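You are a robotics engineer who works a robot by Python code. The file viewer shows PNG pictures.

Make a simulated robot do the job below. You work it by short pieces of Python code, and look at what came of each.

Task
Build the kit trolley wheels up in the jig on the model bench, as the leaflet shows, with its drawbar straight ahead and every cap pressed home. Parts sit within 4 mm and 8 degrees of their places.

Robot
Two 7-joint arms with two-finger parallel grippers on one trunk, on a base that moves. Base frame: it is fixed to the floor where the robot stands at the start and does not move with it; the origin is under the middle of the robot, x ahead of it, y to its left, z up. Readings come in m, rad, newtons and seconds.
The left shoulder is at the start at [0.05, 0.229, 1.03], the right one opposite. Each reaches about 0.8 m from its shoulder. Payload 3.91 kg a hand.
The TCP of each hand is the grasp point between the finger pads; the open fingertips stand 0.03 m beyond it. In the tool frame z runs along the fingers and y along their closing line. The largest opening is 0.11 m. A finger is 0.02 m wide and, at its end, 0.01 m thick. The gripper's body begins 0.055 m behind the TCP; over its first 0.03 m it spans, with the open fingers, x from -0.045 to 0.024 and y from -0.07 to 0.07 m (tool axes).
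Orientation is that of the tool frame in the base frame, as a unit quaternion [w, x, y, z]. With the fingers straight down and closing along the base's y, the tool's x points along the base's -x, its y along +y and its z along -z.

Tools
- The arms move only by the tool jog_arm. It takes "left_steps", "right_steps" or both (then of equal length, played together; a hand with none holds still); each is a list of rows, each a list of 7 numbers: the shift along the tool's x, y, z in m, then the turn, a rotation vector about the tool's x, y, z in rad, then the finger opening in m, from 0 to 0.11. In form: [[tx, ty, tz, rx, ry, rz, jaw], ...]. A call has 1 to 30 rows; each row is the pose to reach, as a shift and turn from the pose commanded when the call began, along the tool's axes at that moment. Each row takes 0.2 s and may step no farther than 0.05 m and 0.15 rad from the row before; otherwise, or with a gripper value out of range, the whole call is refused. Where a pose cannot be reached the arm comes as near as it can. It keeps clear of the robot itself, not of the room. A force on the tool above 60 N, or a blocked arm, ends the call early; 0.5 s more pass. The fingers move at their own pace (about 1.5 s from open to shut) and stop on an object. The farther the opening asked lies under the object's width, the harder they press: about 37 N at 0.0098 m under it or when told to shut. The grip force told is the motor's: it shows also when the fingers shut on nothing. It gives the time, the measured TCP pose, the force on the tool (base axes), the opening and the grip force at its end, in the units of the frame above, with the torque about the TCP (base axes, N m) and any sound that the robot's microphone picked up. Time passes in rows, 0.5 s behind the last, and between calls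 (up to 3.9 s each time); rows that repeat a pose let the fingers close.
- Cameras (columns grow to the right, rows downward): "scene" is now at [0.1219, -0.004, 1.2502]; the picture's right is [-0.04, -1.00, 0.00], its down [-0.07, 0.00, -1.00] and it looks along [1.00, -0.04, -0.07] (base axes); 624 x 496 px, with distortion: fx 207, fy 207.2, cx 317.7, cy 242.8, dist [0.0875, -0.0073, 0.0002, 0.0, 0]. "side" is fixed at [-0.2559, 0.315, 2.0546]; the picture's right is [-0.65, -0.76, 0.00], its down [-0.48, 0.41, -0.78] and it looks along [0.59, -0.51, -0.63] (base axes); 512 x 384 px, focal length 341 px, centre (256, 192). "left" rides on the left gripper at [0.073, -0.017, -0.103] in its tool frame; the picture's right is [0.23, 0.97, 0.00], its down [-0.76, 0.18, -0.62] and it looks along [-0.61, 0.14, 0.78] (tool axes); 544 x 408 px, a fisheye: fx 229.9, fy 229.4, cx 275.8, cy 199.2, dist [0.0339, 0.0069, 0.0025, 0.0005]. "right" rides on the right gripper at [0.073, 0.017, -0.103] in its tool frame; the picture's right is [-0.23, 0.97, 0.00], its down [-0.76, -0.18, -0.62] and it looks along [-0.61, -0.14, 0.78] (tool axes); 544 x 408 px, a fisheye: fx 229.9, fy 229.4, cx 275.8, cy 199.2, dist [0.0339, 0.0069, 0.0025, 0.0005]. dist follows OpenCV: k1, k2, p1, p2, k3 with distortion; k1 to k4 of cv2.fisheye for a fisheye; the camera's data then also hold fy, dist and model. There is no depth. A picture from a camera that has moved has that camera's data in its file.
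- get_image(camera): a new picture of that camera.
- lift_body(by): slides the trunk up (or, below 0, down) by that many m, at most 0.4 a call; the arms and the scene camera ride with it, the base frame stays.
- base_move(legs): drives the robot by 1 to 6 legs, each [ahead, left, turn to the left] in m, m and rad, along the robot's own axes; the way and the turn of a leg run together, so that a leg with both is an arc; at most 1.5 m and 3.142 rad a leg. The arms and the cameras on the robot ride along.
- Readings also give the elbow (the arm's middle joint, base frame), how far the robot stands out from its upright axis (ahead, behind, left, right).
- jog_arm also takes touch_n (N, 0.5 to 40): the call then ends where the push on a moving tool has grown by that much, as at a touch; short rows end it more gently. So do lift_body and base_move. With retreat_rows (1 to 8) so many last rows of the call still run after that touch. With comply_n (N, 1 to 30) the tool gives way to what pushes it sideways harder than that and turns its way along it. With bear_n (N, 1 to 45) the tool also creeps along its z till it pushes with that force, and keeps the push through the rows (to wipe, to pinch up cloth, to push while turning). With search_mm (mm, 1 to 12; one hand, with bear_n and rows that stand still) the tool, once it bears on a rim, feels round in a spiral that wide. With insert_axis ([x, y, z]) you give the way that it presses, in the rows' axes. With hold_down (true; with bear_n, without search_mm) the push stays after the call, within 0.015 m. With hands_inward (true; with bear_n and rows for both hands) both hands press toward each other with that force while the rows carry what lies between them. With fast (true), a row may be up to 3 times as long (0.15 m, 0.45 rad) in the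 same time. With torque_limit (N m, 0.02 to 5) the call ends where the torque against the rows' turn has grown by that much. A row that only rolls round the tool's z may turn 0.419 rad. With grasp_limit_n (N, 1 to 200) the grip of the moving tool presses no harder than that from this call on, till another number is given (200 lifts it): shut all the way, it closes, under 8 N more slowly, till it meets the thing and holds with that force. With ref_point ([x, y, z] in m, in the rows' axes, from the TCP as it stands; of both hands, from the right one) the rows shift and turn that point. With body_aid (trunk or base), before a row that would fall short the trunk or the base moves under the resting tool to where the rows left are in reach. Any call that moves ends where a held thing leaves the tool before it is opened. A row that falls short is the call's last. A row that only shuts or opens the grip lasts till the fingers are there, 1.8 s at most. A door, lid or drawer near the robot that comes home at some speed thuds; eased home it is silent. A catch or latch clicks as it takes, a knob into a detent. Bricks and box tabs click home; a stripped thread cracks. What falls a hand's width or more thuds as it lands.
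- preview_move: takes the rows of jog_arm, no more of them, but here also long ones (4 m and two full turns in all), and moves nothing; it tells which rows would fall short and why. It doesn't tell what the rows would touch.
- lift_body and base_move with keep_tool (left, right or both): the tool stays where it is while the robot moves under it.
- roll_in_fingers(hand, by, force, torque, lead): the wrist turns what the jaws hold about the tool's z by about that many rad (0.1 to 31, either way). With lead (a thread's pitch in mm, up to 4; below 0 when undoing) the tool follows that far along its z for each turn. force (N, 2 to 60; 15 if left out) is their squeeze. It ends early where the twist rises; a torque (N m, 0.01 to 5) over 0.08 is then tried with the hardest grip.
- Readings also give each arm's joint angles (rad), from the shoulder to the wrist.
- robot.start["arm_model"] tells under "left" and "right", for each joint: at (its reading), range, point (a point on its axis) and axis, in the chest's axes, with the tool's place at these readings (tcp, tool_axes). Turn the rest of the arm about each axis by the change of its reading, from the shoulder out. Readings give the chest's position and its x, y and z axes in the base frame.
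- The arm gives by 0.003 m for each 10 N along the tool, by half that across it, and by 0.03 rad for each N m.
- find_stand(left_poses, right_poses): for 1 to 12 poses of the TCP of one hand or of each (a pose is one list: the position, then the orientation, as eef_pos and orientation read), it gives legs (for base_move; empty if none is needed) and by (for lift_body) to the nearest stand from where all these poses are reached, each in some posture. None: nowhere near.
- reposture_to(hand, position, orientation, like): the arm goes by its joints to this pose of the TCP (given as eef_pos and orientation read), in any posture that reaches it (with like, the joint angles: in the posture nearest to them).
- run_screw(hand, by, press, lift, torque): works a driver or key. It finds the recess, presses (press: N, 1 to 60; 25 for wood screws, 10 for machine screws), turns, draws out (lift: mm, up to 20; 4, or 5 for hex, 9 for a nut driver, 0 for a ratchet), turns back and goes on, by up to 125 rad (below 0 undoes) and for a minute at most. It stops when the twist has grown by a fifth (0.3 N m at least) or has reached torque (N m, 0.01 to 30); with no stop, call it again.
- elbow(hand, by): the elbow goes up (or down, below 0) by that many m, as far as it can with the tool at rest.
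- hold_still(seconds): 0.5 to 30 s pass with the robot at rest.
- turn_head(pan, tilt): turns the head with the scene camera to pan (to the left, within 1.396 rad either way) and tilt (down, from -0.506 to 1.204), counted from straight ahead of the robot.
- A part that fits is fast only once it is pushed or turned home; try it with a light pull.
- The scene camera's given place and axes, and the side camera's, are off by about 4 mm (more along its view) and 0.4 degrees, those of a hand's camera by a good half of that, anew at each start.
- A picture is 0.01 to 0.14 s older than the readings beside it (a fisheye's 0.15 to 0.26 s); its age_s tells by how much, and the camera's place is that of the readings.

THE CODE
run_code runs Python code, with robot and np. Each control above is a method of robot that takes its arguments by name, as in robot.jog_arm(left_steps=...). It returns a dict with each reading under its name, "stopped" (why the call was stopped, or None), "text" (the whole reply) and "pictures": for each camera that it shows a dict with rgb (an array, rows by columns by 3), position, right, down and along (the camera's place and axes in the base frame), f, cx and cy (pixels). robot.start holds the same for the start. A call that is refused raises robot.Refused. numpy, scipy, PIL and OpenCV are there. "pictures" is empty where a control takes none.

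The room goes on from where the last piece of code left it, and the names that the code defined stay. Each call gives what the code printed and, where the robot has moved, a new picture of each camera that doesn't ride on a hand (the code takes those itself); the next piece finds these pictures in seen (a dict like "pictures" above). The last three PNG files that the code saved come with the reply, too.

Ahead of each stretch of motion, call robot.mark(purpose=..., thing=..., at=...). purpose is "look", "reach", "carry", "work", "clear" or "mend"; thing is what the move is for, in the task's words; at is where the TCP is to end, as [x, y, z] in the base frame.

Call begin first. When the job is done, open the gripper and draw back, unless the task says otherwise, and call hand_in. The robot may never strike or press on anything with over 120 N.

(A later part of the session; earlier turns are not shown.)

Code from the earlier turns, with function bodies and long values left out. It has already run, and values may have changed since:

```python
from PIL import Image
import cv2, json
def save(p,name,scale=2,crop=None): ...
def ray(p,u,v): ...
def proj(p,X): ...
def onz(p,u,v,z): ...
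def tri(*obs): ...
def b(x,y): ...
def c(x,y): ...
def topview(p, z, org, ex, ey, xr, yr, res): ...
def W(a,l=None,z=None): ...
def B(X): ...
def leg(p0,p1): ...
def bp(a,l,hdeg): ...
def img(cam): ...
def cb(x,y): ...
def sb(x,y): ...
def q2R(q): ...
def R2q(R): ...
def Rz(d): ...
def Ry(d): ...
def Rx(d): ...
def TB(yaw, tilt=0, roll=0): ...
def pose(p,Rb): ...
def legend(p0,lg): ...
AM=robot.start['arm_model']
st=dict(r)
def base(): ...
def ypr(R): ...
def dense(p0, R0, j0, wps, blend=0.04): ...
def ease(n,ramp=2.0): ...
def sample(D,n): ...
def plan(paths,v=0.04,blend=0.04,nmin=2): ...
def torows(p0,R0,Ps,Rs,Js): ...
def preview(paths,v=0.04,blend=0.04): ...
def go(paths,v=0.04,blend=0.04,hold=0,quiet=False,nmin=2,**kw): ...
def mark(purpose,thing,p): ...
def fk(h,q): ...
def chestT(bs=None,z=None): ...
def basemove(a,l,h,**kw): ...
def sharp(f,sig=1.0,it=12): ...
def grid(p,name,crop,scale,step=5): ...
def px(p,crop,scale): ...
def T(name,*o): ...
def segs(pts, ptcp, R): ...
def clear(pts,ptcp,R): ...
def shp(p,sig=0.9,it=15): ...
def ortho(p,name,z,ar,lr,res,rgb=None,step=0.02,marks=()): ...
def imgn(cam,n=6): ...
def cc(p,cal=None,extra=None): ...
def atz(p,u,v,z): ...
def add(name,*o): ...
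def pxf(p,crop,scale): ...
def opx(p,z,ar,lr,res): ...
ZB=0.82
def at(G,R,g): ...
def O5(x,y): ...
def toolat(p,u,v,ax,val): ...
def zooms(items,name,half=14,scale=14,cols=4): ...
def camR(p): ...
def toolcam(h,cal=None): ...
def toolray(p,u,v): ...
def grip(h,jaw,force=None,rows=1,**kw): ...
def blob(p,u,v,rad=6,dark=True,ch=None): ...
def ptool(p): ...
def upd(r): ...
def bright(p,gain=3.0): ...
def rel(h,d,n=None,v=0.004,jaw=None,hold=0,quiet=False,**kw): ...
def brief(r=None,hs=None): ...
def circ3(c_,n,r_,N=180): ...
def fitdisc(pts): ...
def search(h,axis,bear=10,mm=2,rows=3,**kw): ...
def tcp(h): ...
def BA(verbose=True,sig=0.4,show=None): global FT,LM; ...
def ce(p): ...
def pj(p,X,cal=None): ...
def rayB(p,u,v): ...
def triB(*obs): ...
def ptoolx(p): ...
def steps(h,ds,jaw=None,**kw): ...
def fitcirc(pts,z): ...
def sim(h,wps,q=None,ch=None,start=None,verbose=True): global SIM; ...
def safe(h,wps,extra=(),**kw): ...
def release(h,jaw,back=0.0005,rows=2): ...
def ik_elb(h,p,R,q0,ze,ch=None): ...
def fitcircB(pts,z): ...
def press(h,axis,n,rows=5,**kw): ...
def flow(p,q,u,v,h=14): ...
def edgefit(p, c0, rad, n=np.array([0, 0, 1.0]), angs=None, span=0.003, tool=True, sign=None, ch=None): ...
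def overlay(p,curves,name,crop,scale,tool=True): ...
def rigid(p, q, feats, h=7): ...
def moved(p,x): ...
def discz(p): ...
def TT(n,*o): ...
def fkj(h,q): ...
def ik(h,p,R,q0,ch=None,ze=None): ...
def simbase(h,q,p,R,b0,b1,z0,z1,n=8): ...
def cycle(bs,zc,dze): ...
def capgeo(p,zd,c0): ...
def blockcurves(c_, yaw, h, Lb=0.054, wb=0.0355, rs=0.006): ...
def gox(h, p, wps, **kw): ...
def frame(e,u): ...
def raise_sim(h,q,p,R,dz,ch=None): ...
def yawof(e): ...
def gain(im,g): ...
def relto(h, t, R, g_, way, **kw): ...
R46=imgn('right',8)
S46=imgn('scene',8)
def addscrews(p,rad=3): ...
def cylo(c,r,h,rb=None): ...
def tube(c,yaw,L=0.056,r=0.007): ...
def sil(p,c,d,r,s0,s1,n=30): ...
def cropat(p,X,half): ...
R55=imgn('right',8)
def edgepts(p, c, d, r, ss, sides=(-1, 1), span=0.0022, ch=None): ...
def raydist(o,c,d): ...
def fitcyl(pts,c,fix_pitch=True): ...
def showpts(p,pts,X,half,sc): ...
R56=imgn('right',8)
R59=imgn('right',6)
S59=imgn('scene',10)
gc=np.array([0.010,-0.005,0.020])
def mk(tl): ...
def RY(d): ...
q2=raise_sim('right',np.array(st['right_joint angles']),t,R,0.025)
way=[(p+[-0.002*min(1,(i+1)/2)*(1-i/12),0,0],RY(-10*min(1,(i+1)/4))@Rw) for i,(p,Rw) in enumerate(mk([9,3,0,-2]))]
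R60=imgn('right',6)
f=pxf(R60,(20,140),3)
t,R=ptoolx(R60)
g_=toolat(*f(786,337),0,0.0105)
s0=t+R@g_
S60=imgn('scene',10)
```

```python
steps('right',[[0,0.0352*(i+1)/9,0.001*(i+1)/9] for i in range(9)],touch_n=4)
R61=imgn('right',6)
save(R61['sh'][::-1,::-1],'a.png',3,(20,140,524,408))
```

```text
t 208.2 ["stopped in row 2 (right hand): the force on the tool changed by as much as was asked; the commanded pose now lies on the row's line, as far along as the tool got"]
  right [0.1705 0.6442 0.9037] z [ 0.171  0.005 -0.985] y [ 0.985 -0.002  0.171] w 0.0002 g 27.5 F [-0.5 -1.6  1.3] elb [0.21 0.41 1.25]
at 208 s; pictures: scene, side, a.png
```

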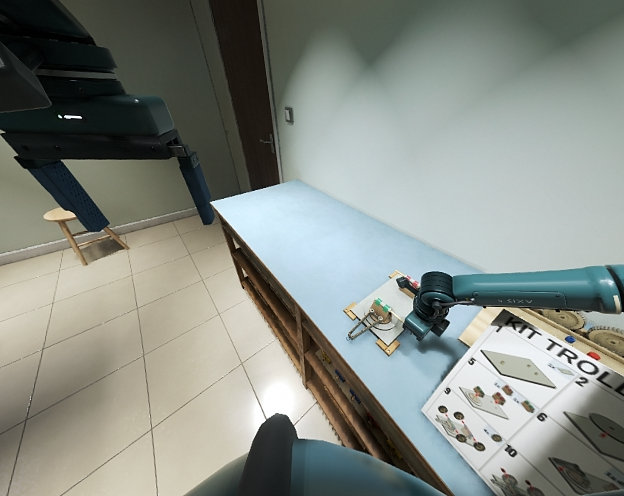

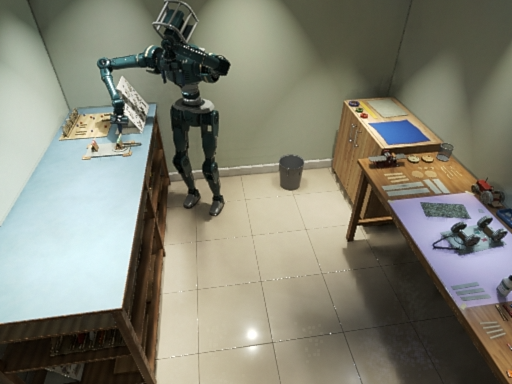

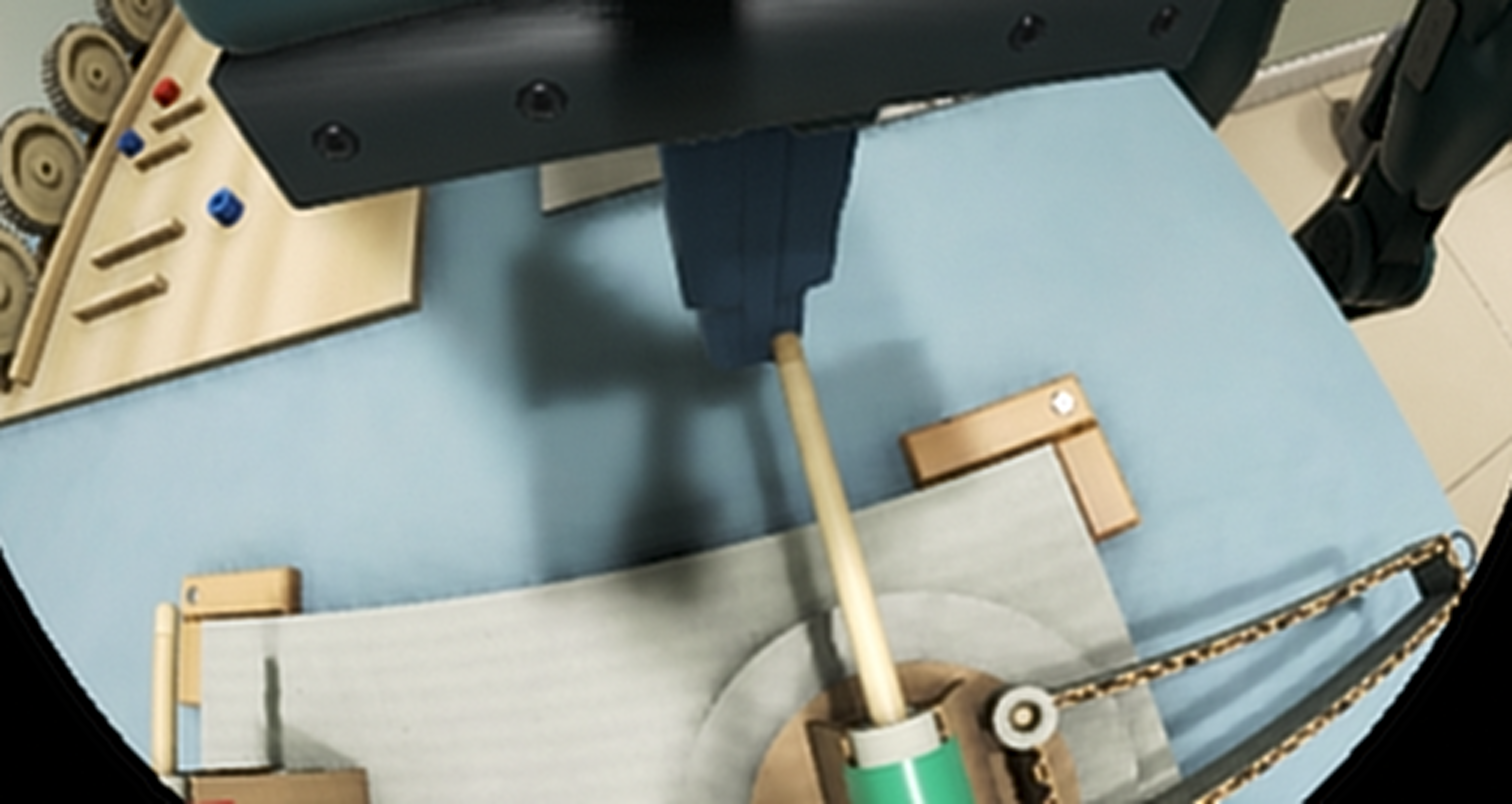

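```python
ds=[[0,0.0,0.001],[0.0003,0.0015,0.002],[0.0005,0.004,0.0023]]+[[0.0005,0.004+0.031*(i+1)/8,0.0023] for i in range(8)]
steps('right',ds,touch_n=4)
R62=imgn('right',6)
save(R62['sh'][::-1,::-1],'a.png',3,(20,140,524,408))
```

```text
t 209.8 ["stopped in row 6 (right hand): the force on the tool changed by as much as was asked; the commanded pose now lies on the row's line, as far along as the tool got"]
  right [0.1703 0.6519 0.9069] z [ 0.171  0.004 -0.985] y [ 0.985 -0.002  0.171] w 0.0002 g 27.6 F [ 0.4 -0.4  0.3] elb [0.21 0.41 1.25]
at 210 s; pictures: scene, side, a.png
```

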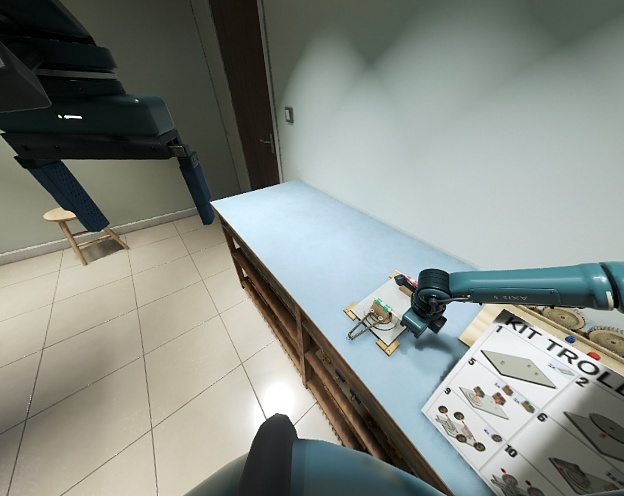

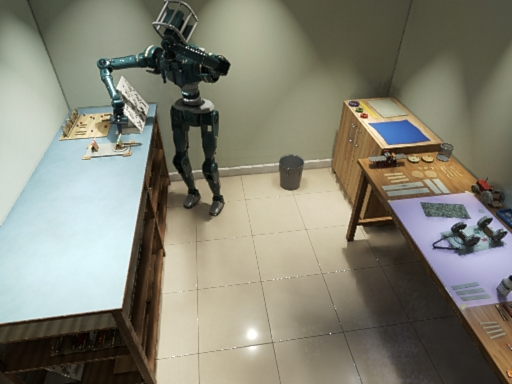

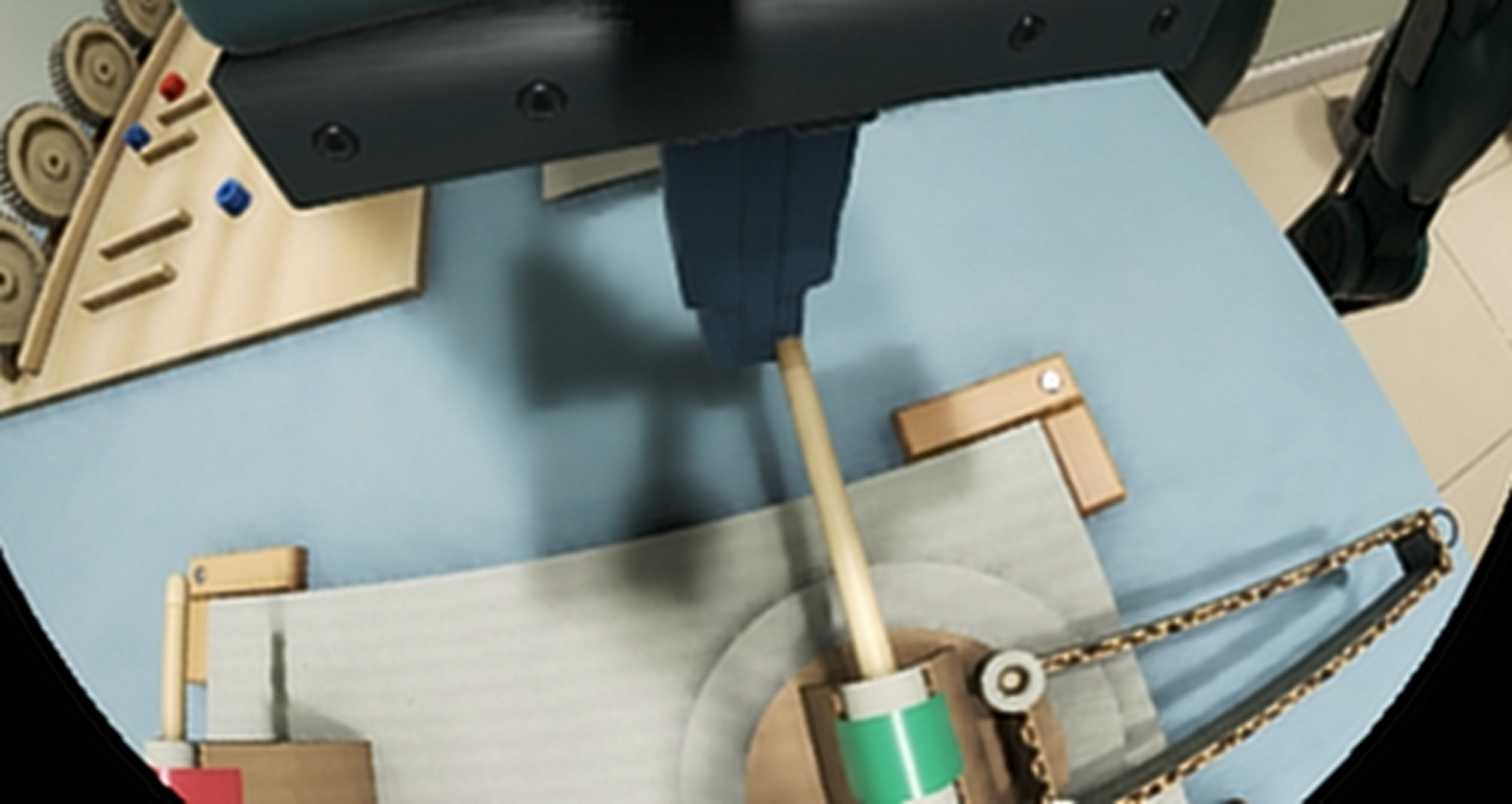

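```python
f=pxf(R62,(20,140),3)
add('sFR',f(1050,381));add('b1',f(230,190));add('w2',f(54,162));add('w3',f(104,69));add('red2',f(170,81));add('sBR',f(200,576))
f6=pxf(R56,(20,140),3);add('sFR',f6(977,370));add('sBR',f6(115,508));add('w2',f6(75,173));add('w3',f6(144,119));add('w4',f6(188,76));add('b1',f6(239,218))
BA(show=['sFR','w2','w3'])
t,R=ptoolx(R62);g_=toolat(*f(790,341),0,0.0105);s0=t+R@g_;print(g_,s0)
for p,xy in ((R55,(1447,533)),(R56,(1355,415)),(R60,(1452,552)),(R62,(1431,527))):
    X=atz(*pxf(p,(20,140),3)(*xy),0.857);print(X,np.degrees(np.arctan2(X[1]-0.7578,0.1695-X[0])))
for z in (0.885,0.886):
    pts=edgepts(R62,np.array([0.1692,0.7575,z]),np.array([0.02,1,0]),0.003,np.linspace(-0.08,-0.034,10))
    X=np.array([atz(*o,z) for o in pts]);M=(X[:10]+X[10:])/2;print(z,M[[0,-1]],np.degrees(np.polyfit(M[:,1],M[:,0],1)[0]))
im=overlay(R62,tube([0.1695,0.7578,0.8865],-1,r=0.0066)+sil(R62,np.array([0.1695,0.7578,0.8865]),np.array([0.0175,1,0]),0.0028,-0.095,-0.03),'a.png',(250,230,370,408),7,tool=False)
```

```text
right [ 0.6  2.7 -2.4 -2.3 -0.2 -2.6] +- [0.2 0.5 0.5 1.1 0.9 0.9]
sFR      [0.0983 0.6735 0.8265] [0.3 0.3 0.7] [0.3, 0.3, 0.1, 0.1, 0.2, 0.4, 0.1, 0.4]
w2       [0.5612 0.4325 0.8652] [0.5 0.4 0.7] [0.3, 0.8, 0.1, 0.2, 0.5, 0.2, 0.3, 0.4]
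w3       [0.5606 0.3455 0.8656] [0.6 0.5 0.8] [0.6, 0.2, 0.5, 0.3, 0.2, 0.4, 0.2, 1.4]
[ 0.0105 -0.007   0.0208] [0.167  0.6631 0.8842]
[0.0298 0.7562 0.857 ] -0.6445580817654433
[0.0284 0.7544 0.857 ] -1.3847814246041186
[0.0315 0.7576 0.857 ] -0.06237908600888418
[0.0306 0.7581 0.857 ] 0.13152781297021648
0.885 [[0.1678 0.6775 0.885 ]
 [0.1687 0.7235 0.885 ]] 1.1507464902502367
0.886 [[0.1677 0.6775 0.886 ]
 [0.1687 0.7235 0.886 ]] 1.1930854214627096
at 210 s; pictures: a.png
```

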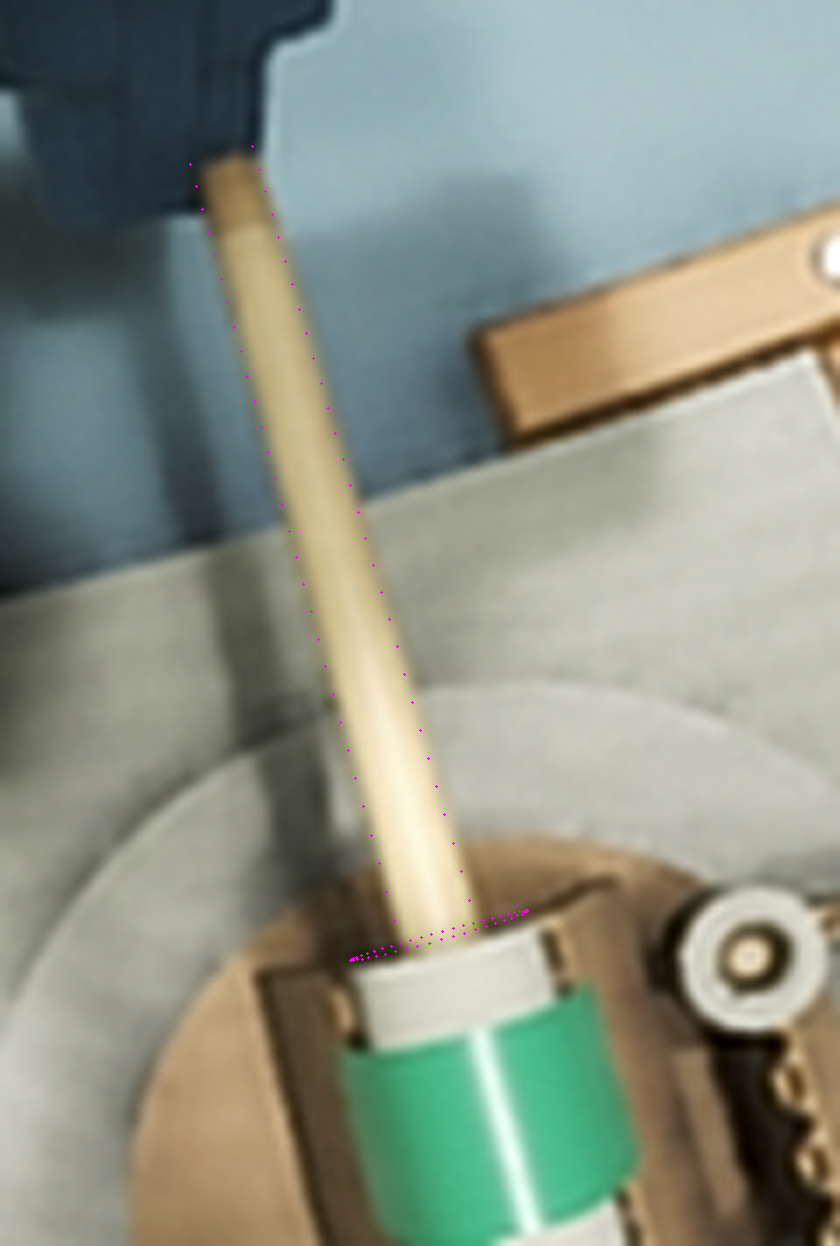

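```python
ds=[[-0.001,-0.0015,-0.0005],[-0.0035,-0.0015,-0.001],[-0.0035,0.0005,-0.001]]+[[-0.0035+0.0015*((i+1)/8)**0.5,0.0005+0.027*(i+1)/8,-0.001+0.0007*((i+1)/8)**0.5] for i in range(8)]
steps('right',ds,touch_n=4)
R63=imgn('right',6)
save(R63['sh'][::-1,::-1],'a.png',3,(20,140,524,408))
```

```text
t 212.5 
  right [0.169  0.6792 0.9044] z [ 0.17   0.005 -0.985] y [ 0.985 -0.002  0.17 ] w 0.0002 g 27.3 F [ 0.2 -0.2  0.1] elb [0.22 0.43 1.25]
at 213 s; pictures: scene, side, a.png
```

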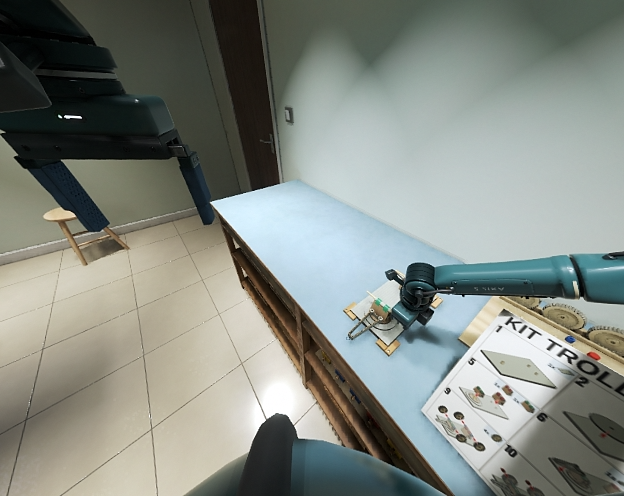

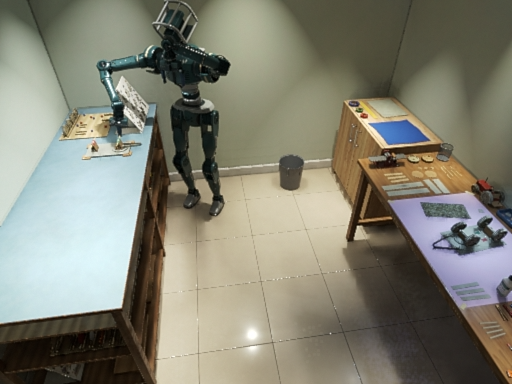

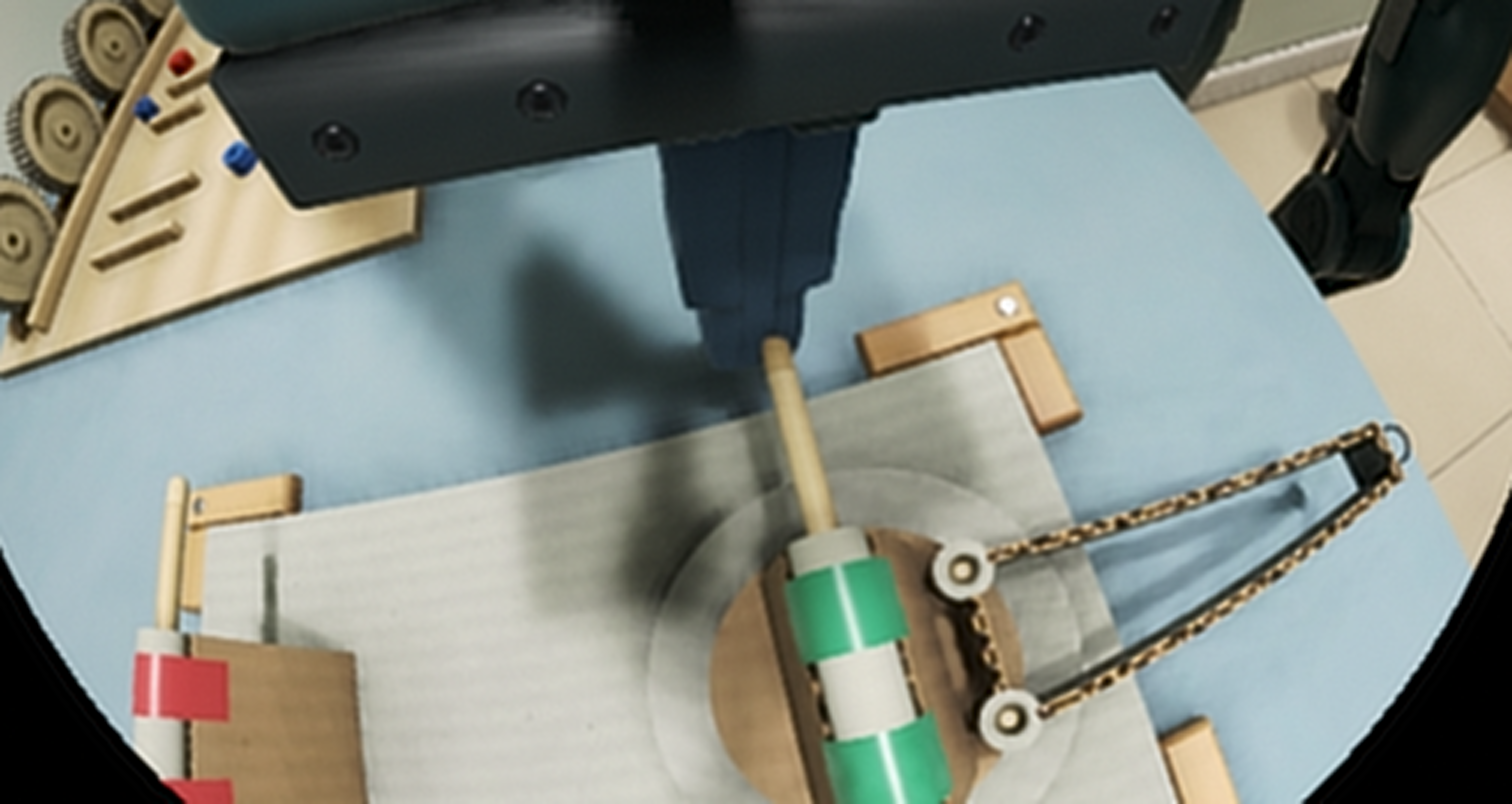

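```python
f=pxf(R63,(20,140),3)
add('sFR',f(1007,305));add('b1',f(236,151));add('w2',f(65,129));add('w3',f(114,46));add('w1',f(13,241));add('red2',f(179,56))
BA(show=['sFR','w1'])
print('tail',atz(*f(776,340),0.886),'rear tail',atz(*f(177,479),0.886))
S63=imgn('scene',10)
def boxe(lo,hi):
    import itertools
    V=np.array(list(itertools.product(*zip(lo,hi))));E=[(i,j) for i in range(8) for j in range(i) if (V[i]!=V[j]).sum()==1]
    return np.vstack([np.linspace(V[i],V[j],25) for i,j in E])
def handov(S,pose,boxes,crop,sc):
    im=cv2.resize(S['rgb'][crop[1]:crop[3],crop[0]:crop[2]],None,fx=sc,fy=sc,interpolation=cv2.INTER_CUBIC).copy()
    for k,(lo,hi) in enumerate(boxes):
        uv=proj(cc(S,None,np.zeros(6)),W(pose[0]+boxe(lo,hi)@pose[1].T))
        for q_ in (uv-crop[:2]+.5)*sc-.5: cv2.circle(im,tuple(int(round(x)) for x in q_),1,[(255,0,255),(255,255,0),(255,80,0),(0,255,255)][k%4],-1)
    return im
boxes=[((-0.01,-0.01,-0.055),(0.01,0.01,0.03)),((-0.024,-0.052,-0.10),(0.024,0.052,-0.055)),((-0.07,-0.02,-0.13),(-0.03,0.02,-0.08)),((0.06,0.0,-0.125),(0.095,0.035,-0.095))]
ims=[handov(S46,R46['tcp'],boxes,(385,210,475,310),7),handov(S59,R59['tcp'],boxes,(375,250,465,350),7),handov(S63,R63['tcp'],boxes,(365,245,455,345),7)]
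Image.fromarray(np.hstack(ims)).save('a.png')
print(tcp('left'))
save(S46['rgb'],'b.png',5,(0,0,230,240))
```

```text
right [ 0.6  2.7 -2.4 -2.3 -0.2 -2.5] +- [0.2 0.5 0.5 1.1 0.9 0.9]
sFR      [0.0984 0.6735 0.8265] [0.3 0.3 0.7] [0.2, 0.1, 0.1, 0.2, 0.4, 0.2, 0.4, 0.2]
w1       [0.5612 0.5198 0.8655] [0.6 0.4 0.7] [0.1, 0.3, 0.5, 0.1, 0.2, 0.6, 0.3, 0.4]
tail [0.1675 0.6902 0.886 ] rear tail [0.3302 0.6898 0.886 ]
(array([-0.2585,  0.8821,  1.3212]), array([[-0.5004, -0.8658,  0.0015],
       [-0.8658,  0.5003, -0.0016],
       [ 0.0006, -0.0021, -1.    ]]))
at 213 s; pictures: a.png, b.png
```

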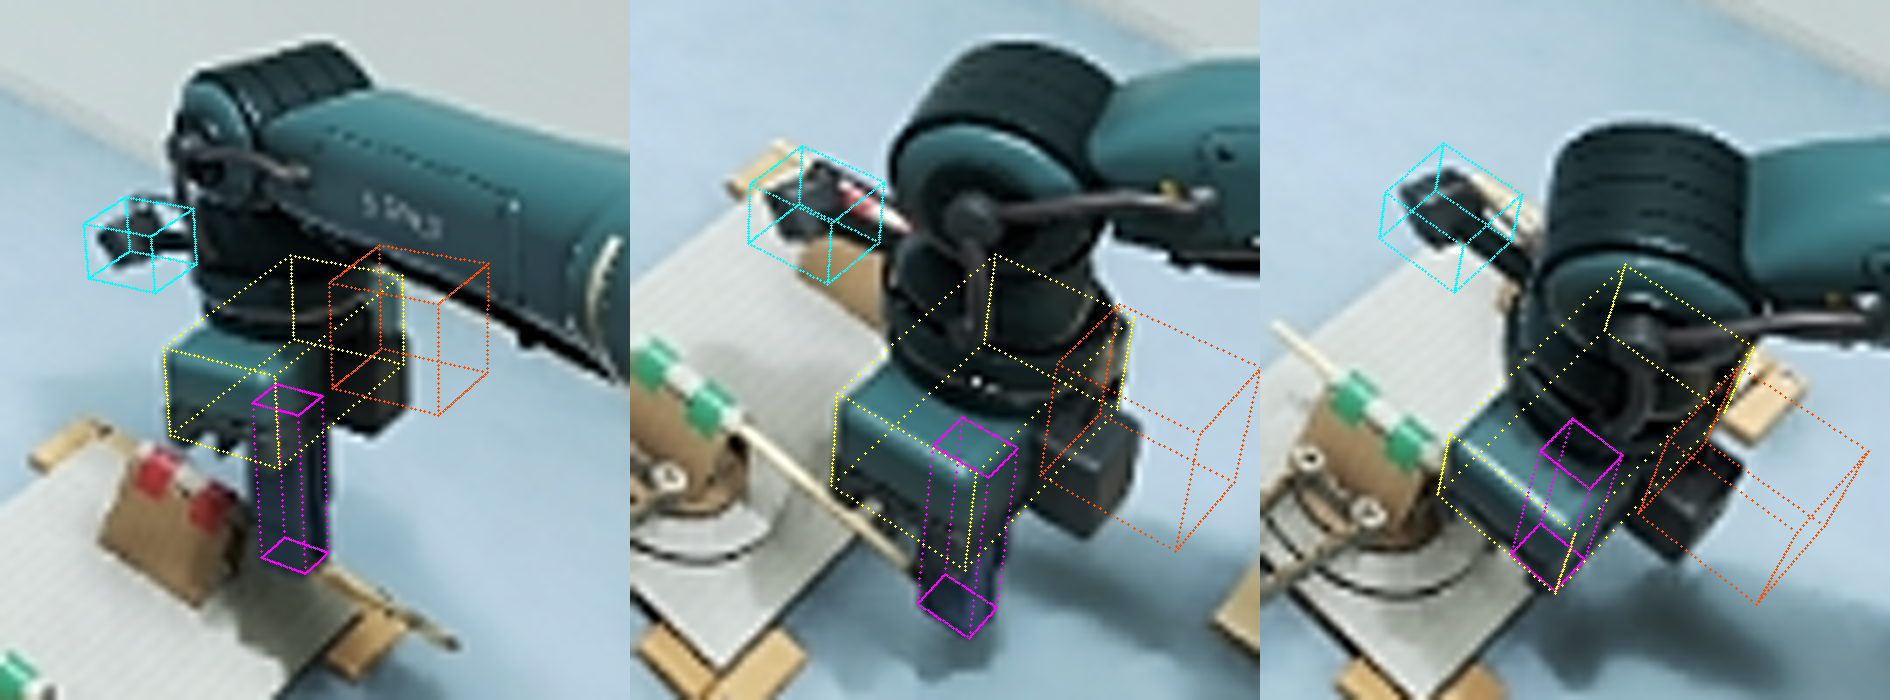

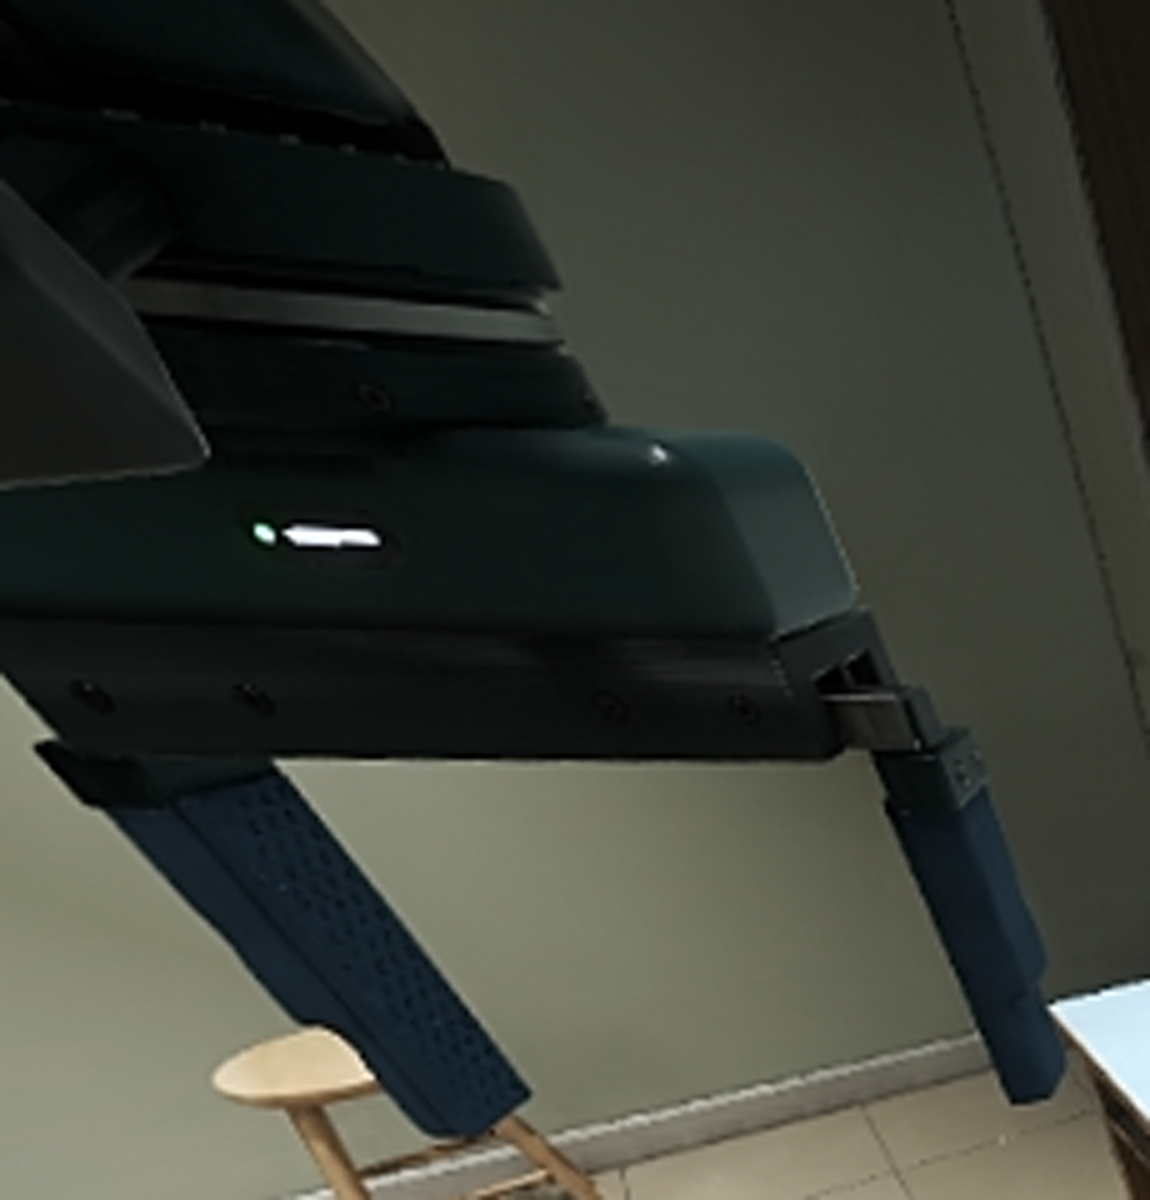

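```python
HS=np.array([(0,y,-0.078,0.034) for y in(-0.032,0,0.032)]+[(-0.033,0,-0.077,0.024),(0.077,0.017,-0.108,0.02),(0.05,0.008,-0.118,0.015),(0,0,-0.125,0.042),(0,0,-0.19,0.052)])
def segs(pts,ptcp,R,h='right'):
    t=np.linspace(0,1,9)[:,None]
    up=np.c_[pts[1]+t*(pts[3]-pts[1]),np.r_[[0.05]*8,0.06]];fo=np.c_[pts[3]+t*(pts[5]-pts[3]),np.r_[0.06,0.05,0.046,[0.042]*6]]
    return np.vstack([up,fo,np.c_[ptcp+HS[:,:3]@R.T,HS[:,3]]])
BOX={'rack':((0.555,0.215,0.82),(0.59,0.565,0.908)),'tray':((0.295,0.22,0.82),(0.59,0.57,0.841)),'cradle':((0.305,0.245,0.82),(0.37,0.35,0.848)),
     'rear':((0.315,0.689,0.83),(0.345,0.824,0.894)),'front':((0.14,0.689,0.83),(0.185,0.825,0.894)),'bar':((0.02,0.735,0.83),(0.15,0.78,0.858)),'plate':((0.09,0.665,0.82),(0.40,0.85,0.832))}
def dbox(X,lo,hi): return np.linalg.norm(np.maximum(0,np.maximum(np.array(lo)-X,X-np.array(hi))),axis=1)
def clear(pts,ptcp,R):
    s=segs(pts,ptcp,R);X=s[:,:3];r_=s[:,3]
    o=np.array([0.045,0.127,0.825]);u=np.array([0.15,0,0.265]);Lu=np.linalg.norm(u);u/=Lu
    tu=np.clip((X-o)@u,0,Lu);N=o+tu[:,None]*u;N[:,1]=np.clip(X[:,1],0.127,0.553)
    d1=min((np.linalg.norm(X-N,axis=1)-r_).min(),(dbox(X,(0.1,0.33,0.82),(0.22,0.35,1.0))-r_).min())
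    ob=min((dbox(X,*b_)-r_).min() for b_ in BOX.values())
    return dict(leaf=round(d1,3),wall=round((X[:,1]-0.055-r_).min(),3),back=round((0.69-X[:,0]-r_).min(),3),bench=round((np.where(X[:,0]>-0.06,X[:,2]-ZB-r_,1)).min(),3),obj=round(ob+0.005,3))
TH=45
def uvec(th=None): th=np.radians(TH if th is None else th);return np.array([-np.sin(th),0,np.cos(th)])
def gbot(th=None): return np.array([-0.0105,0,0.0315])+0.0015*uvec(th)
def Rpick(psi,th=None): return TB(psi+180,-(TH if th is None else th))
def Rplace(side,phi,th=None): return RY(phi)@TB(90*side,90-(TH if th is None else th))   # side=+1: right end (push toward +l)
END={'RR':(np.array([0.330,0.7290,0.886]),1),'RL':(np.array([0.3295,0.785,0.886]),-1),'FR':(np.array([0.1685,0.7295,0.886]),1),'FL':(np.array([0.170,0.7855,0.886]),-1)}
rng=np.random.default_rng(0)
lo_,hi_=np.array(AM['right']['range']).T
def static(p,R,bs,z,h='right',n=6):
    ch=chestT(bs,z);best=None;q0=np.array([1.4,1.0,-1.9,1.3,-1.6,1.2,0.5])
    for q5,q6,q7 in((-1.6,1.2,0.5),(-1.6,1.2,2.4),(0,1,1),(-2.6,1,0),(1.5,1,0),(-1.6,-1,1)):
        q=q0.copy();q[4:]=q5,q6,q7
        q,e,pts=ik(h,p,R,q,ch);q,e,pts=ik(h,p,R,q,ch)
        if e>0.002: continue
        for ze in (z-0.06,z-0.02,z+0.02):
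            q2,e2,pts=ik(h,p,R,q,ch,ze=ze);q2,e2,pts=ik(h,p,R,q2,ch)
            if e2>0.001: continue
            c_=clear(pts,p,R);mg=np.minimum(q2-lo_,hi_-q2).min();sc=min(min(c_.values()),0.05)+0.05*min(mg,0.4)
            if best is None or sc>best[0]: best=(sc,min(c_,key=c_.get),min(c_.values()),round(mg,2),q2.round(1),pts[3].round(2))
    return best
import time;t0=time.time()
S0=(-0.315,0.471,60)
for b_ in('b4','b3','b2','b1'):
    for psi in (20,0,-20,-40,-60):
        R=Rpick(psi);P=LM[b_]*[1,1,0]+[0,0,0.8265];print(b_,psi,static(at(P,R,gbot()),R,S0,1.26))
print(time.time()-t0)
```

```text
b4 20 (np.float64(0.03665363784182234), 'leaf', np.float64(0.027), np.float64(0.19), array([ 0.7,  1.4, -2.4,  0.7,  1.5,  0.6, -2. ]), array([0.19, 0.28, 1.2 ]))
b4 0 (np.float64(0.029331971297111622), 'obj', np.float64(0.029), np.float64(0.01), array([ 1.2,  1.5, -2.6,  1. , -0.9, -0.2,  0.5]), array([0.19, 0.27, 1.23]))
b4 -20 (np.float64(0.037000000000000005), 'leaf', np.float64(0.017), np.float64(0.63), array([-0.5,  1.4, -0.3,  1. ,  0.6, -0.4, -1.3]), array([0.17, 0.24, 1.2 ]))
b4 -40 (np.float64(0.049), 'obj', np.float64(0.029), np.float64(0.68), array([ 0.6,  1.4, -1.6,  0.9, -2.2,  0.7,  2. ]), array([0.19, 0.29, 1.2 ]))
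b4 -60 (np.float64(0.019027241869415963), 'obj', np.float64(0.015), np.float64(0.08), array([ 1.1,  1.1, -2.5,  0.5, -1.4,  0.7,  1.9]), array([0.21, 0.37, 1.17]))
b3 20 (np.float64(0.03324080143545195), 'leaf', np.float64(0.021), np.float64(0.24), array([-0.9,  1.7, -0.7,  1.4, -1. , -0.6,  0.4]), array([0.2 , 0.28, 1.27]))
b3 0 (np.float64(0.030319908777958655), 'leaf', np.float64(0.017), np.float64(0.27), array([-0.9,  1.8, -0.6,  1.5, -0.3, -0.6, -0.1]), array([0.2 , 0.29, 1.28]))
b3 -20 (np.float64(0.022869131999620974), 'obj', np.float64(0.022), np.float64(0.02), array([-1.1,  1.9, -0.3,  1.5,  0.3, -0.6, -0.3]), array([0.21, 0.33, 1.28]))
b3 -40 (np.float64(0.027432903636494133), 'obj', np.float64(0.022), np.float64(0.11), array([ 1.5,  1.5, -2.5,  1.4, -2.4,  0.9,  2.4]), array([0.19, 0.28, 1.24]))
b3 -60 (np.float64(0.044000000000000004), 'leaf', np.float64(0.024), np.float64(0.62), array([ 0.6,  1.4, -1.4,  1.2, -2.2,  1.2,  2.3]), array([0.19, 0.29, 1.2 ]))
b2 20 (np.float64(0.045000000000000005), 'leaf', np.float64(0.025), np.float64(0.98), array([ 0.3,  1.4, -1.2,  1. ,  0.3, -0.1, -1.4]), array([0.18, 0.27, 1.2 ]))
b2 0 (np.float64(0.047), 'leaf', np.float64(0.027), np.float64(1.06), array([ 0.6,  1.4, -1.4,  1.1,  0.5, -0.4, -1.4]), array([0.19, 0.29, 1.2 ]))
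b2 -20 (np.float64(0.049), 'obj', np.float64(0.029), np.float64(0.47), array([ 1. ,  1.3, -1.9,  1. , -2.4,  0.7,  1.9]), array([0.21, 0.33, 1.2 ]))
b2 -40 (np.float64(0.03165106291774384), 'obj', np.float64(0.029), np.float64(0.05), array([ 1.3,  1. , -2.5,  0.8, -1.8,  0.8,  2. ]), array([0.21, 0.41, 1.2 ]))
b2 -60 None
b1 20 (np.float64(0.008191377990485058), 'leaf', np.float64(0.002), np.float64(0.12), array([ 1.5,  1.5, -2.4,  1.6, -0. , -0.6, -0.9]), array([0.2 , 0.29, 1.24]))
b1 0 (np.float64(0.0070000000000000045), 'leaf', np.float64(-0.013), np.float64(0.89), array([ 0.6,  1.4, -1.4,  1.6,  0.3, -0.9, -1.1]), array([0.19, 0.29, 1.2 ]))
b1 -20 (np.float64(0.019000000000000003), 'leaf', np.float64(-0.001), np.float64(0.74), array([ 1.1,  1.3, -1.8,  1.5,  0.5, -1.2, -0.9]), array([0.21, 0.34, 1.2 ]))
b1 -40 (np.float64(0.035), 'leaf', np.float64(0.015), np.float64(0.55), array([ 1.2,  1.1, -2. ,  1.3, -2.3,  1.3,  2.4]), array([0.21, 0.39, 1.2 ]))
b1 -60 (np.float64(0.044075873509460316), 'leaf', np.float64(0.026), np.float64(0.36), array([ 1.3,  0.9, -2.2,  1.1, -1.9,  1.3,  2.5]), array([0.21, 0.44, 1.2 ]))
6.837217330932617
at 213 s; pictures: none, as the robot has not moved
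```

```python
def static2(p,R,bs,z,seeds=((-1.8,1.2,0.5),(-2.0,1.0,2.3),(-1.0,1.0,2.0)),h='right',zes=(-0.07,-0.04,-0.01,0.02)):
    ch=chestT(bs,z);best=(-1,'none',0,0,None,None);q0=np.array([1.4,1.0,-1.9,1.3,-1.6,1.2,0.5])
    S=ch[0]+ch[1]@[0.05,-0.229,0]
    if np.linalg.norm(p+R@[0,0,-0.19]-S)>0.60: return best
    for sd in seeds:
        q=q0.copy();q[4:]=sd
        q,e,pts=ik(h,p,R,q,ch);q,e,pts=ik(h,p,R,q,ch)
        if e>0.002: continue
        for ze in zes:
            q2,e2,pts=ik(h,p,R,q,ch,ze=z+ze);q2,e2,pts=ik(h,p,R,q2,ch)
            if e2>0.001: continue
            c_=clear(pts,p,R);c_['obj']+=0.01;mg=min(np.minimum(q2-lo_,hi_-q2).min(),q2[3]-0.45,abs(q2[5])-0.1);sc=min(min(c_.values()),0.04,0.1*mg+0.005)
            if sc>best[0]: best=(round(float(sc),3),min(c_,key=c_.get),float(min(c_.values())),round(float(mg),2),q2.round(1),pts[3].round(2))
        if best[0]>=0.035: break
    return best
t0=time.time()
for bs in ((-0.31,0.47,60),(-0.31,0.56,66),(-0.31,0.66,66),(-0.31,0.76,66)):
    print(bs)
    for e_,(c,sd) in END.items():
        out=[]
        for phi in (-45,-25,0,25,45):
            R=Rplace(sd,phi);b_=static2(at(c-[0,0.05*sd,0],R,gbot()),R,bs,1.27);out.append((phi,b_))
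        b_=max(out,key=lambda x:x[1][0]);print('  ',e_,[(p_,x[0]) for p_,x in out],b_[1][4],b_[1][5])
print(time.time()-t0)
```

```text
(-0.31, 0.47, 60)
   RR [(-45, -0.042), (-25, 0.008), (0, 0.03), (25, 0.04), (45, -1)] [ 1.   1.2 -1.7  1.  -0.2  0.9  1.8] [0.21 0.35 1.2 ]
   RL [(-45, -1), (-25, -1), (0, -1), (25, -1), (45, -1)] None None
   FR [(-45, -0.019), (-25, -0.032), (0, -0.048), (25, -0.008), (45, 0.012)] [ 1.3  1.3 -2.2  1.5  0.2  0.7  1.7] [0.22 0.34 1.23]
   FL [(-45, -1), (-25, -1), (0, -1), (25, -1), (45, -1)] None None
(-0.31, 0.56, 66)
   RR [(-45, -0.009), (-25, 0.015), (0, 0.04), (25, 0.04), (45, 0.025)] [-0.3  1.7 -0.7  1.5  0.6  0.5  0.8] [0.21 0.41 1.29]
   RL [(-45, -1), (-25, -1), (0, -1), (25, -1), (45, -1)] None None
   FR [(-45, -0.019), (-25, -0.032), (0, -0.048), (25, -0.013), (45, 0.012)] [ 0.2  1.6 -1.3  1.6  0.2  0.8  1.5] [0.21 0.39 1.26]
   FL [(-45, 0.005), (-25, 0.03), (0, 0.007), (25, -1), (45, -1)] [ 1.4  0.2 -2.3  0.8 -1.4  1.7  0.3] [0.09 0.76 1.2 ]
(-0.31, 0.66, 66)
   RR [(-45, -0.018), (-25, 0.005), (0, 0.04), (25, 0.04), (45, 0.014)] [ 0.9  1.8 -2.   1.4  0.4  0.7  0.8] [0.18 0.45 1.29]
   RL [(-45, 0.024), (-25, 0.04), (0, -1), (25, -1), (45, -1)] [ 1.3  0.6 -2.2  0.8 -1.7  1.6  0. ] [0.17 0.78 1.2 ]
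   FR [(-45, -0.019), (-25, -1), (0, -0.048), (25, -0.025), (45, 0.017)] [-0.9  1.8 -0.7  1.6  0.6  1.1  1. ] [0.22 0.53 1.29]
   FL [(-45, 0.021), (-25, 0.032), (0, 0.038), (25, 0.029), (45, 0.006)] [ 1.5  0.7 -2.2  1.2 -1.3  1.6  0.1] [0.18 0.77 1.23]
(-0.31, 0.76, 66)
   RR [(-45, -0.024), (-25, 0.001), (0, 0.027), (25, 0.04), (45, -1)] [ 0.1  1.5 -1.6  0.9  0.5  1.4  1.1] [0.2  0.59 1.24]
   RL [(-45, 0.031), (-25, 0.036), (0, 0.034), (25, -1), (45, -1)] [ 1.4  0.9 -2.3  1.3 -1.8  1.6  0.2] [0.22 0.79 1.23]
   FR [(-45, -1), (-25, -0.032), (0, -0.048), (25, -0.036), (45, 0.007)] [ 0.8  1.7 -2.4  1.4  0.4  1.3  1.1] [0.19 0.56 1.28]
   FL [(-45, 0.019), (-25, 0.036), (0, 0.04), (25, 0.039), (45, 0.027)] [ 1.4  1.  -2.1  1.6 -1.5  1.6  0.2] [0.22 0.78 1.23]
7.313165187835693
at 213 s; pictures: none, as the robot has not moved
```

```python
t0=time.time()
for bs in ((-0.31,0.42,70),(-0.31,0.47,60),(-0.31,0.56,66),(-0.31,0.66,66),(-0.31,0.76,66)):
    print(bs)
    for n in ('b1','b2','b3','b4','red1','red2','red3','red4'):
        out=[]
        for psi in (-30,-45,-60,-75,-90):
            R=Rpick(psi);P=LM[n]*[1,1,0]+[0,0,0.8265];out.append((psi,static2(at(P,R,gbot()),R,bs,1.26,seeds=((-2.0,1.0,2.3),))))
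        b_=max(out,key=lambda x:x[1][0]);print('  ',n,[(p_,x[0]) for p_,x in out if x[0]>0],b_[1][4],b_[1][5])
print(time.time()-t0)
```

```text
(-0.31, 0.42, 70)
   b1 [(-30, 0.018), (-45, 0.029), (-60, 0.029), (-75, 0.03)] [ 1.3  1.  -2.2  0.8 -1.6  1.4  2.5] [0.21 0.47 1.19]
   b2 [(-30, 0.039), (-45, 0.034)] [ 0.6  1.4 -1.4  1.  -2.3  0.9  2. ] [0.22 0.33 1.19]
   b3 [(-30, 0.025), (-45, 0.033), (-60, 0.039), (-75, 0.039), (-90, 0.036)] [-0.1  1.5 -0.8  1.3 -2.2  1.2  2.4] [0.22 0.29 1.22]
   b4 [(-30, 0.016), (-45, 0.039), (-60, 0.025)] [ 0.7  1.5 -1.9  0.9 -2.   0.7  2.1] [0.22 0.31 1.22]
   red1 [(-60, 0.004), (-75, 0.019), (-90, 0.017)] [ 1.3  1.2 -2.2  1.4 -1.8  1.4  2.9] [0.23 0.4  1.22]
   red2 [(-30, 0.039), (-45, 0.039), (-60, 0.017)] [ 0.8  1.5 -1.8  1.1 -2.3  0.8  2.2] [0.22 0.32 1.22]
   red3 [(-30, 0.017), (-45, 0.039), (-60, 0.039), (-75, 0.039)] [ 0.4  1.6 -1.5  1.3 -2.3  0.9  2.4] [0.22 0.29 1.24]
   red4 [(-45, 0.008), (-60, 0.028), (-75, 0.033), (-90, 0.035)] [ 0.5  1.5 -1.5  1.2 -1.8  1.3  2.6] [0.22 0.31 1.22]
(-0.31, 0.47, 60)
   b1 [(-30, 0.014), (-45, 0.025), (-60, 0.024), (-75, 0.025)] [ 1.4  1.  -2.3  1.3 -2.1  1.2  2.5] [0.22 0.42 1.22]
   b2 [(-30, 0.035), (-45, 0.025)] [ 1.   1.2 -1.8  1.  -2.3  0.8  2. ] [0.21 0.35 1.19]
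   b3 [(-30, 0.016), (-45, 0.023), (-60, 0.039), (-75, 0.031), (-90, 0.022)] [ 1.1  1.4 -2.1  1.2 -2.1  1.1  2.4] [0.21 0.3  1.22]
   b4 [(-30, 0.039), (-45, 0.027), (-60, 0.011)] [ 0.9  1.5 -2.   1.  -2.3  0.5  2.1] [0.2  0.28 1.22]
   red1 [(-60, 0.001), (-75, 0.017), (-90, 0.02)] [ 1.2  1.1 -1.9  1.2 -1.8  1.6  2.8] [0.22 0.39 1.19]
   red2 [(-30, 0.03), (-45, 0.036), (-60, 0.011)] [ 1.   1.2 -1.9  0.9 -2.2  1.   2.1] [0.21 0.35 1.19]
   red3 [(-30, 0.016), (-45, 0.031), (-60, 0.037), (-75, 0.036)] [ 1.2  1.3 -2.2  1.1 -2.   1.   2.3] [0.21 0.31 1.22]
   red4 [(-45, 0.008), (-60, 0.009), (-75, 0.03), (-90, 0.035)] [ 1.2  1.3 -2.2  1.1 -1.7  1.3  2.6] [0.21 0.32 1.22]
(-0.31, 0.56, 66)
   b1 [(-30, 0.005), (-45, 0.022), (-60, 0.039), (-75, 0.033), (-90, 0.04)] [ 1.1  1.2 -2.   0.9 -1.7  1.4  2.5] [0.22 0.51 1.19]
   b2 [(-30, 0.039), (-45, 0.034), (-60, 0.012)] [ 0.8  1.5 -1.8  1.  -2.3  0.6  2.1] [0.21 0.42 1.22]
   b3 [(-30, 0.005), (-45, 0.022), (-60, 0.039), (-75, 0.039), (-90, 0.032)] [ 0.4  1.6 -1.6  1.2 -2.1  0.8  2.4] [0.2  0.39 1.25]
   b4 [(-30, 0.007), (-45, 0.025)] [ 0.5  1.4 -2.1  0.7 -1.5  0.3  1.8] [0.21 0.41 1.2 ]
   red1 [(-75, 0.011), (-90, 0.021)] [ 0.9  1.4 -1.7  1.4 -1.8  1.4  2.8] [0.22 0.43 1.22]
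   red2 [(-30, 0.039), (-45, 0.039), (-60, 0.03)] [-0.8  1.5 -0.2  1.1 -2.4  0.6  2.1] [0.2  0.38 1.22]
   red3 [(-30, 0.008), (-45, 0.036), (-60, 0.027), (-75, 0.031)] [ 0.9  1.6 -2.3  1.2 -2.3  0.6  2.4] [0.2  0.38 1.25]
   red4 [(-45, 0.006), (-60, 0.022), (-75, 0.017), (-90, 0.023)] [-1.   1.4 -0.   1.1 -1.9  1.2  2.5] [0.19 0.37 1.22]
(-0.31, 0.66, 66)
   b1 [(-30, 0.016), (-45, 0.021), (-60, 0.027), (-75, 0.04), (-90, 0.035)] [ 0.7  1.5 -1.6  1.2 -2.   1.2  2.5] [0.21 0.52 1.22]
   b2 [(-30, 0.025), (-45, 0.031)] [-0.1  1.4 -0.8  0.8 -2.1  0.6  1.9] [0.2  0.49 1.19]
   b3 [(-45, 0.017), (-60, 0.039), (-75, 0.024)] [ 0.1  1.6 -1.6  1.  -1.9  0.5  2.4] [0.2  0.49 1.24]
   b4 [] None None
   red1 [(-75, 0.016), (-90, 0.027)] [ 0.7  1.6 -1.8  1.4 -1.8  1.2  2.8] [0.2  0.49 1.25]
   red2 [(-30, 0.013), (-45, 0.012), (-60, 0.013)] [ 0.8  1.5 -2.4  0.9 -2.6  0.2  2.7] [0.21 0.5  1.22]
   red3 [(-45, 0.011), (-60, 0.037)] [-0.   1.5 -1.5  0.8 -1.6  0.4  2. ] [0.2  0.49 1.21]
   red4 [(-60, 0.022), (-75, 0.033), (-90, 0.035)] [ 0.6  1.5 -2.1  0.9 -1.3  0.7  2.2] [0.21 0.5  1.22]
(-0.31, 0.76, 66)
   b1 [(-45, 0.02), (-60, 0.014), (-75, 0.04), (-90, 0.04)] [ 0.7  1.6 -1.8  1.2 -1.9  1.   2.5] [0.21 0.59 1.24]
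   b2 [] None None
   b3 [(-60, 0.015)] [-0.3  1.4 -1.6  0.7 -1.   0.2  1.7] [0.19 0.57 1.19]
   b4 [] None None
   red1 [(-75, 0.021), (-90, 0.034)] [-0.9  1.7 -0.7  1.4 -1.5  0.7  2.7] [0.22 0.62 1.27]
   red2 [] None None
   red3 [] None None
   red4 [(-75, 0.016)] [ 0.2  1.4 -2.3  0.8 -0.5  0.3  1.6] [0.2  0.59 1.19]
6.741614580154419
at 213 s; pictures: none, as the robot has not moved
```

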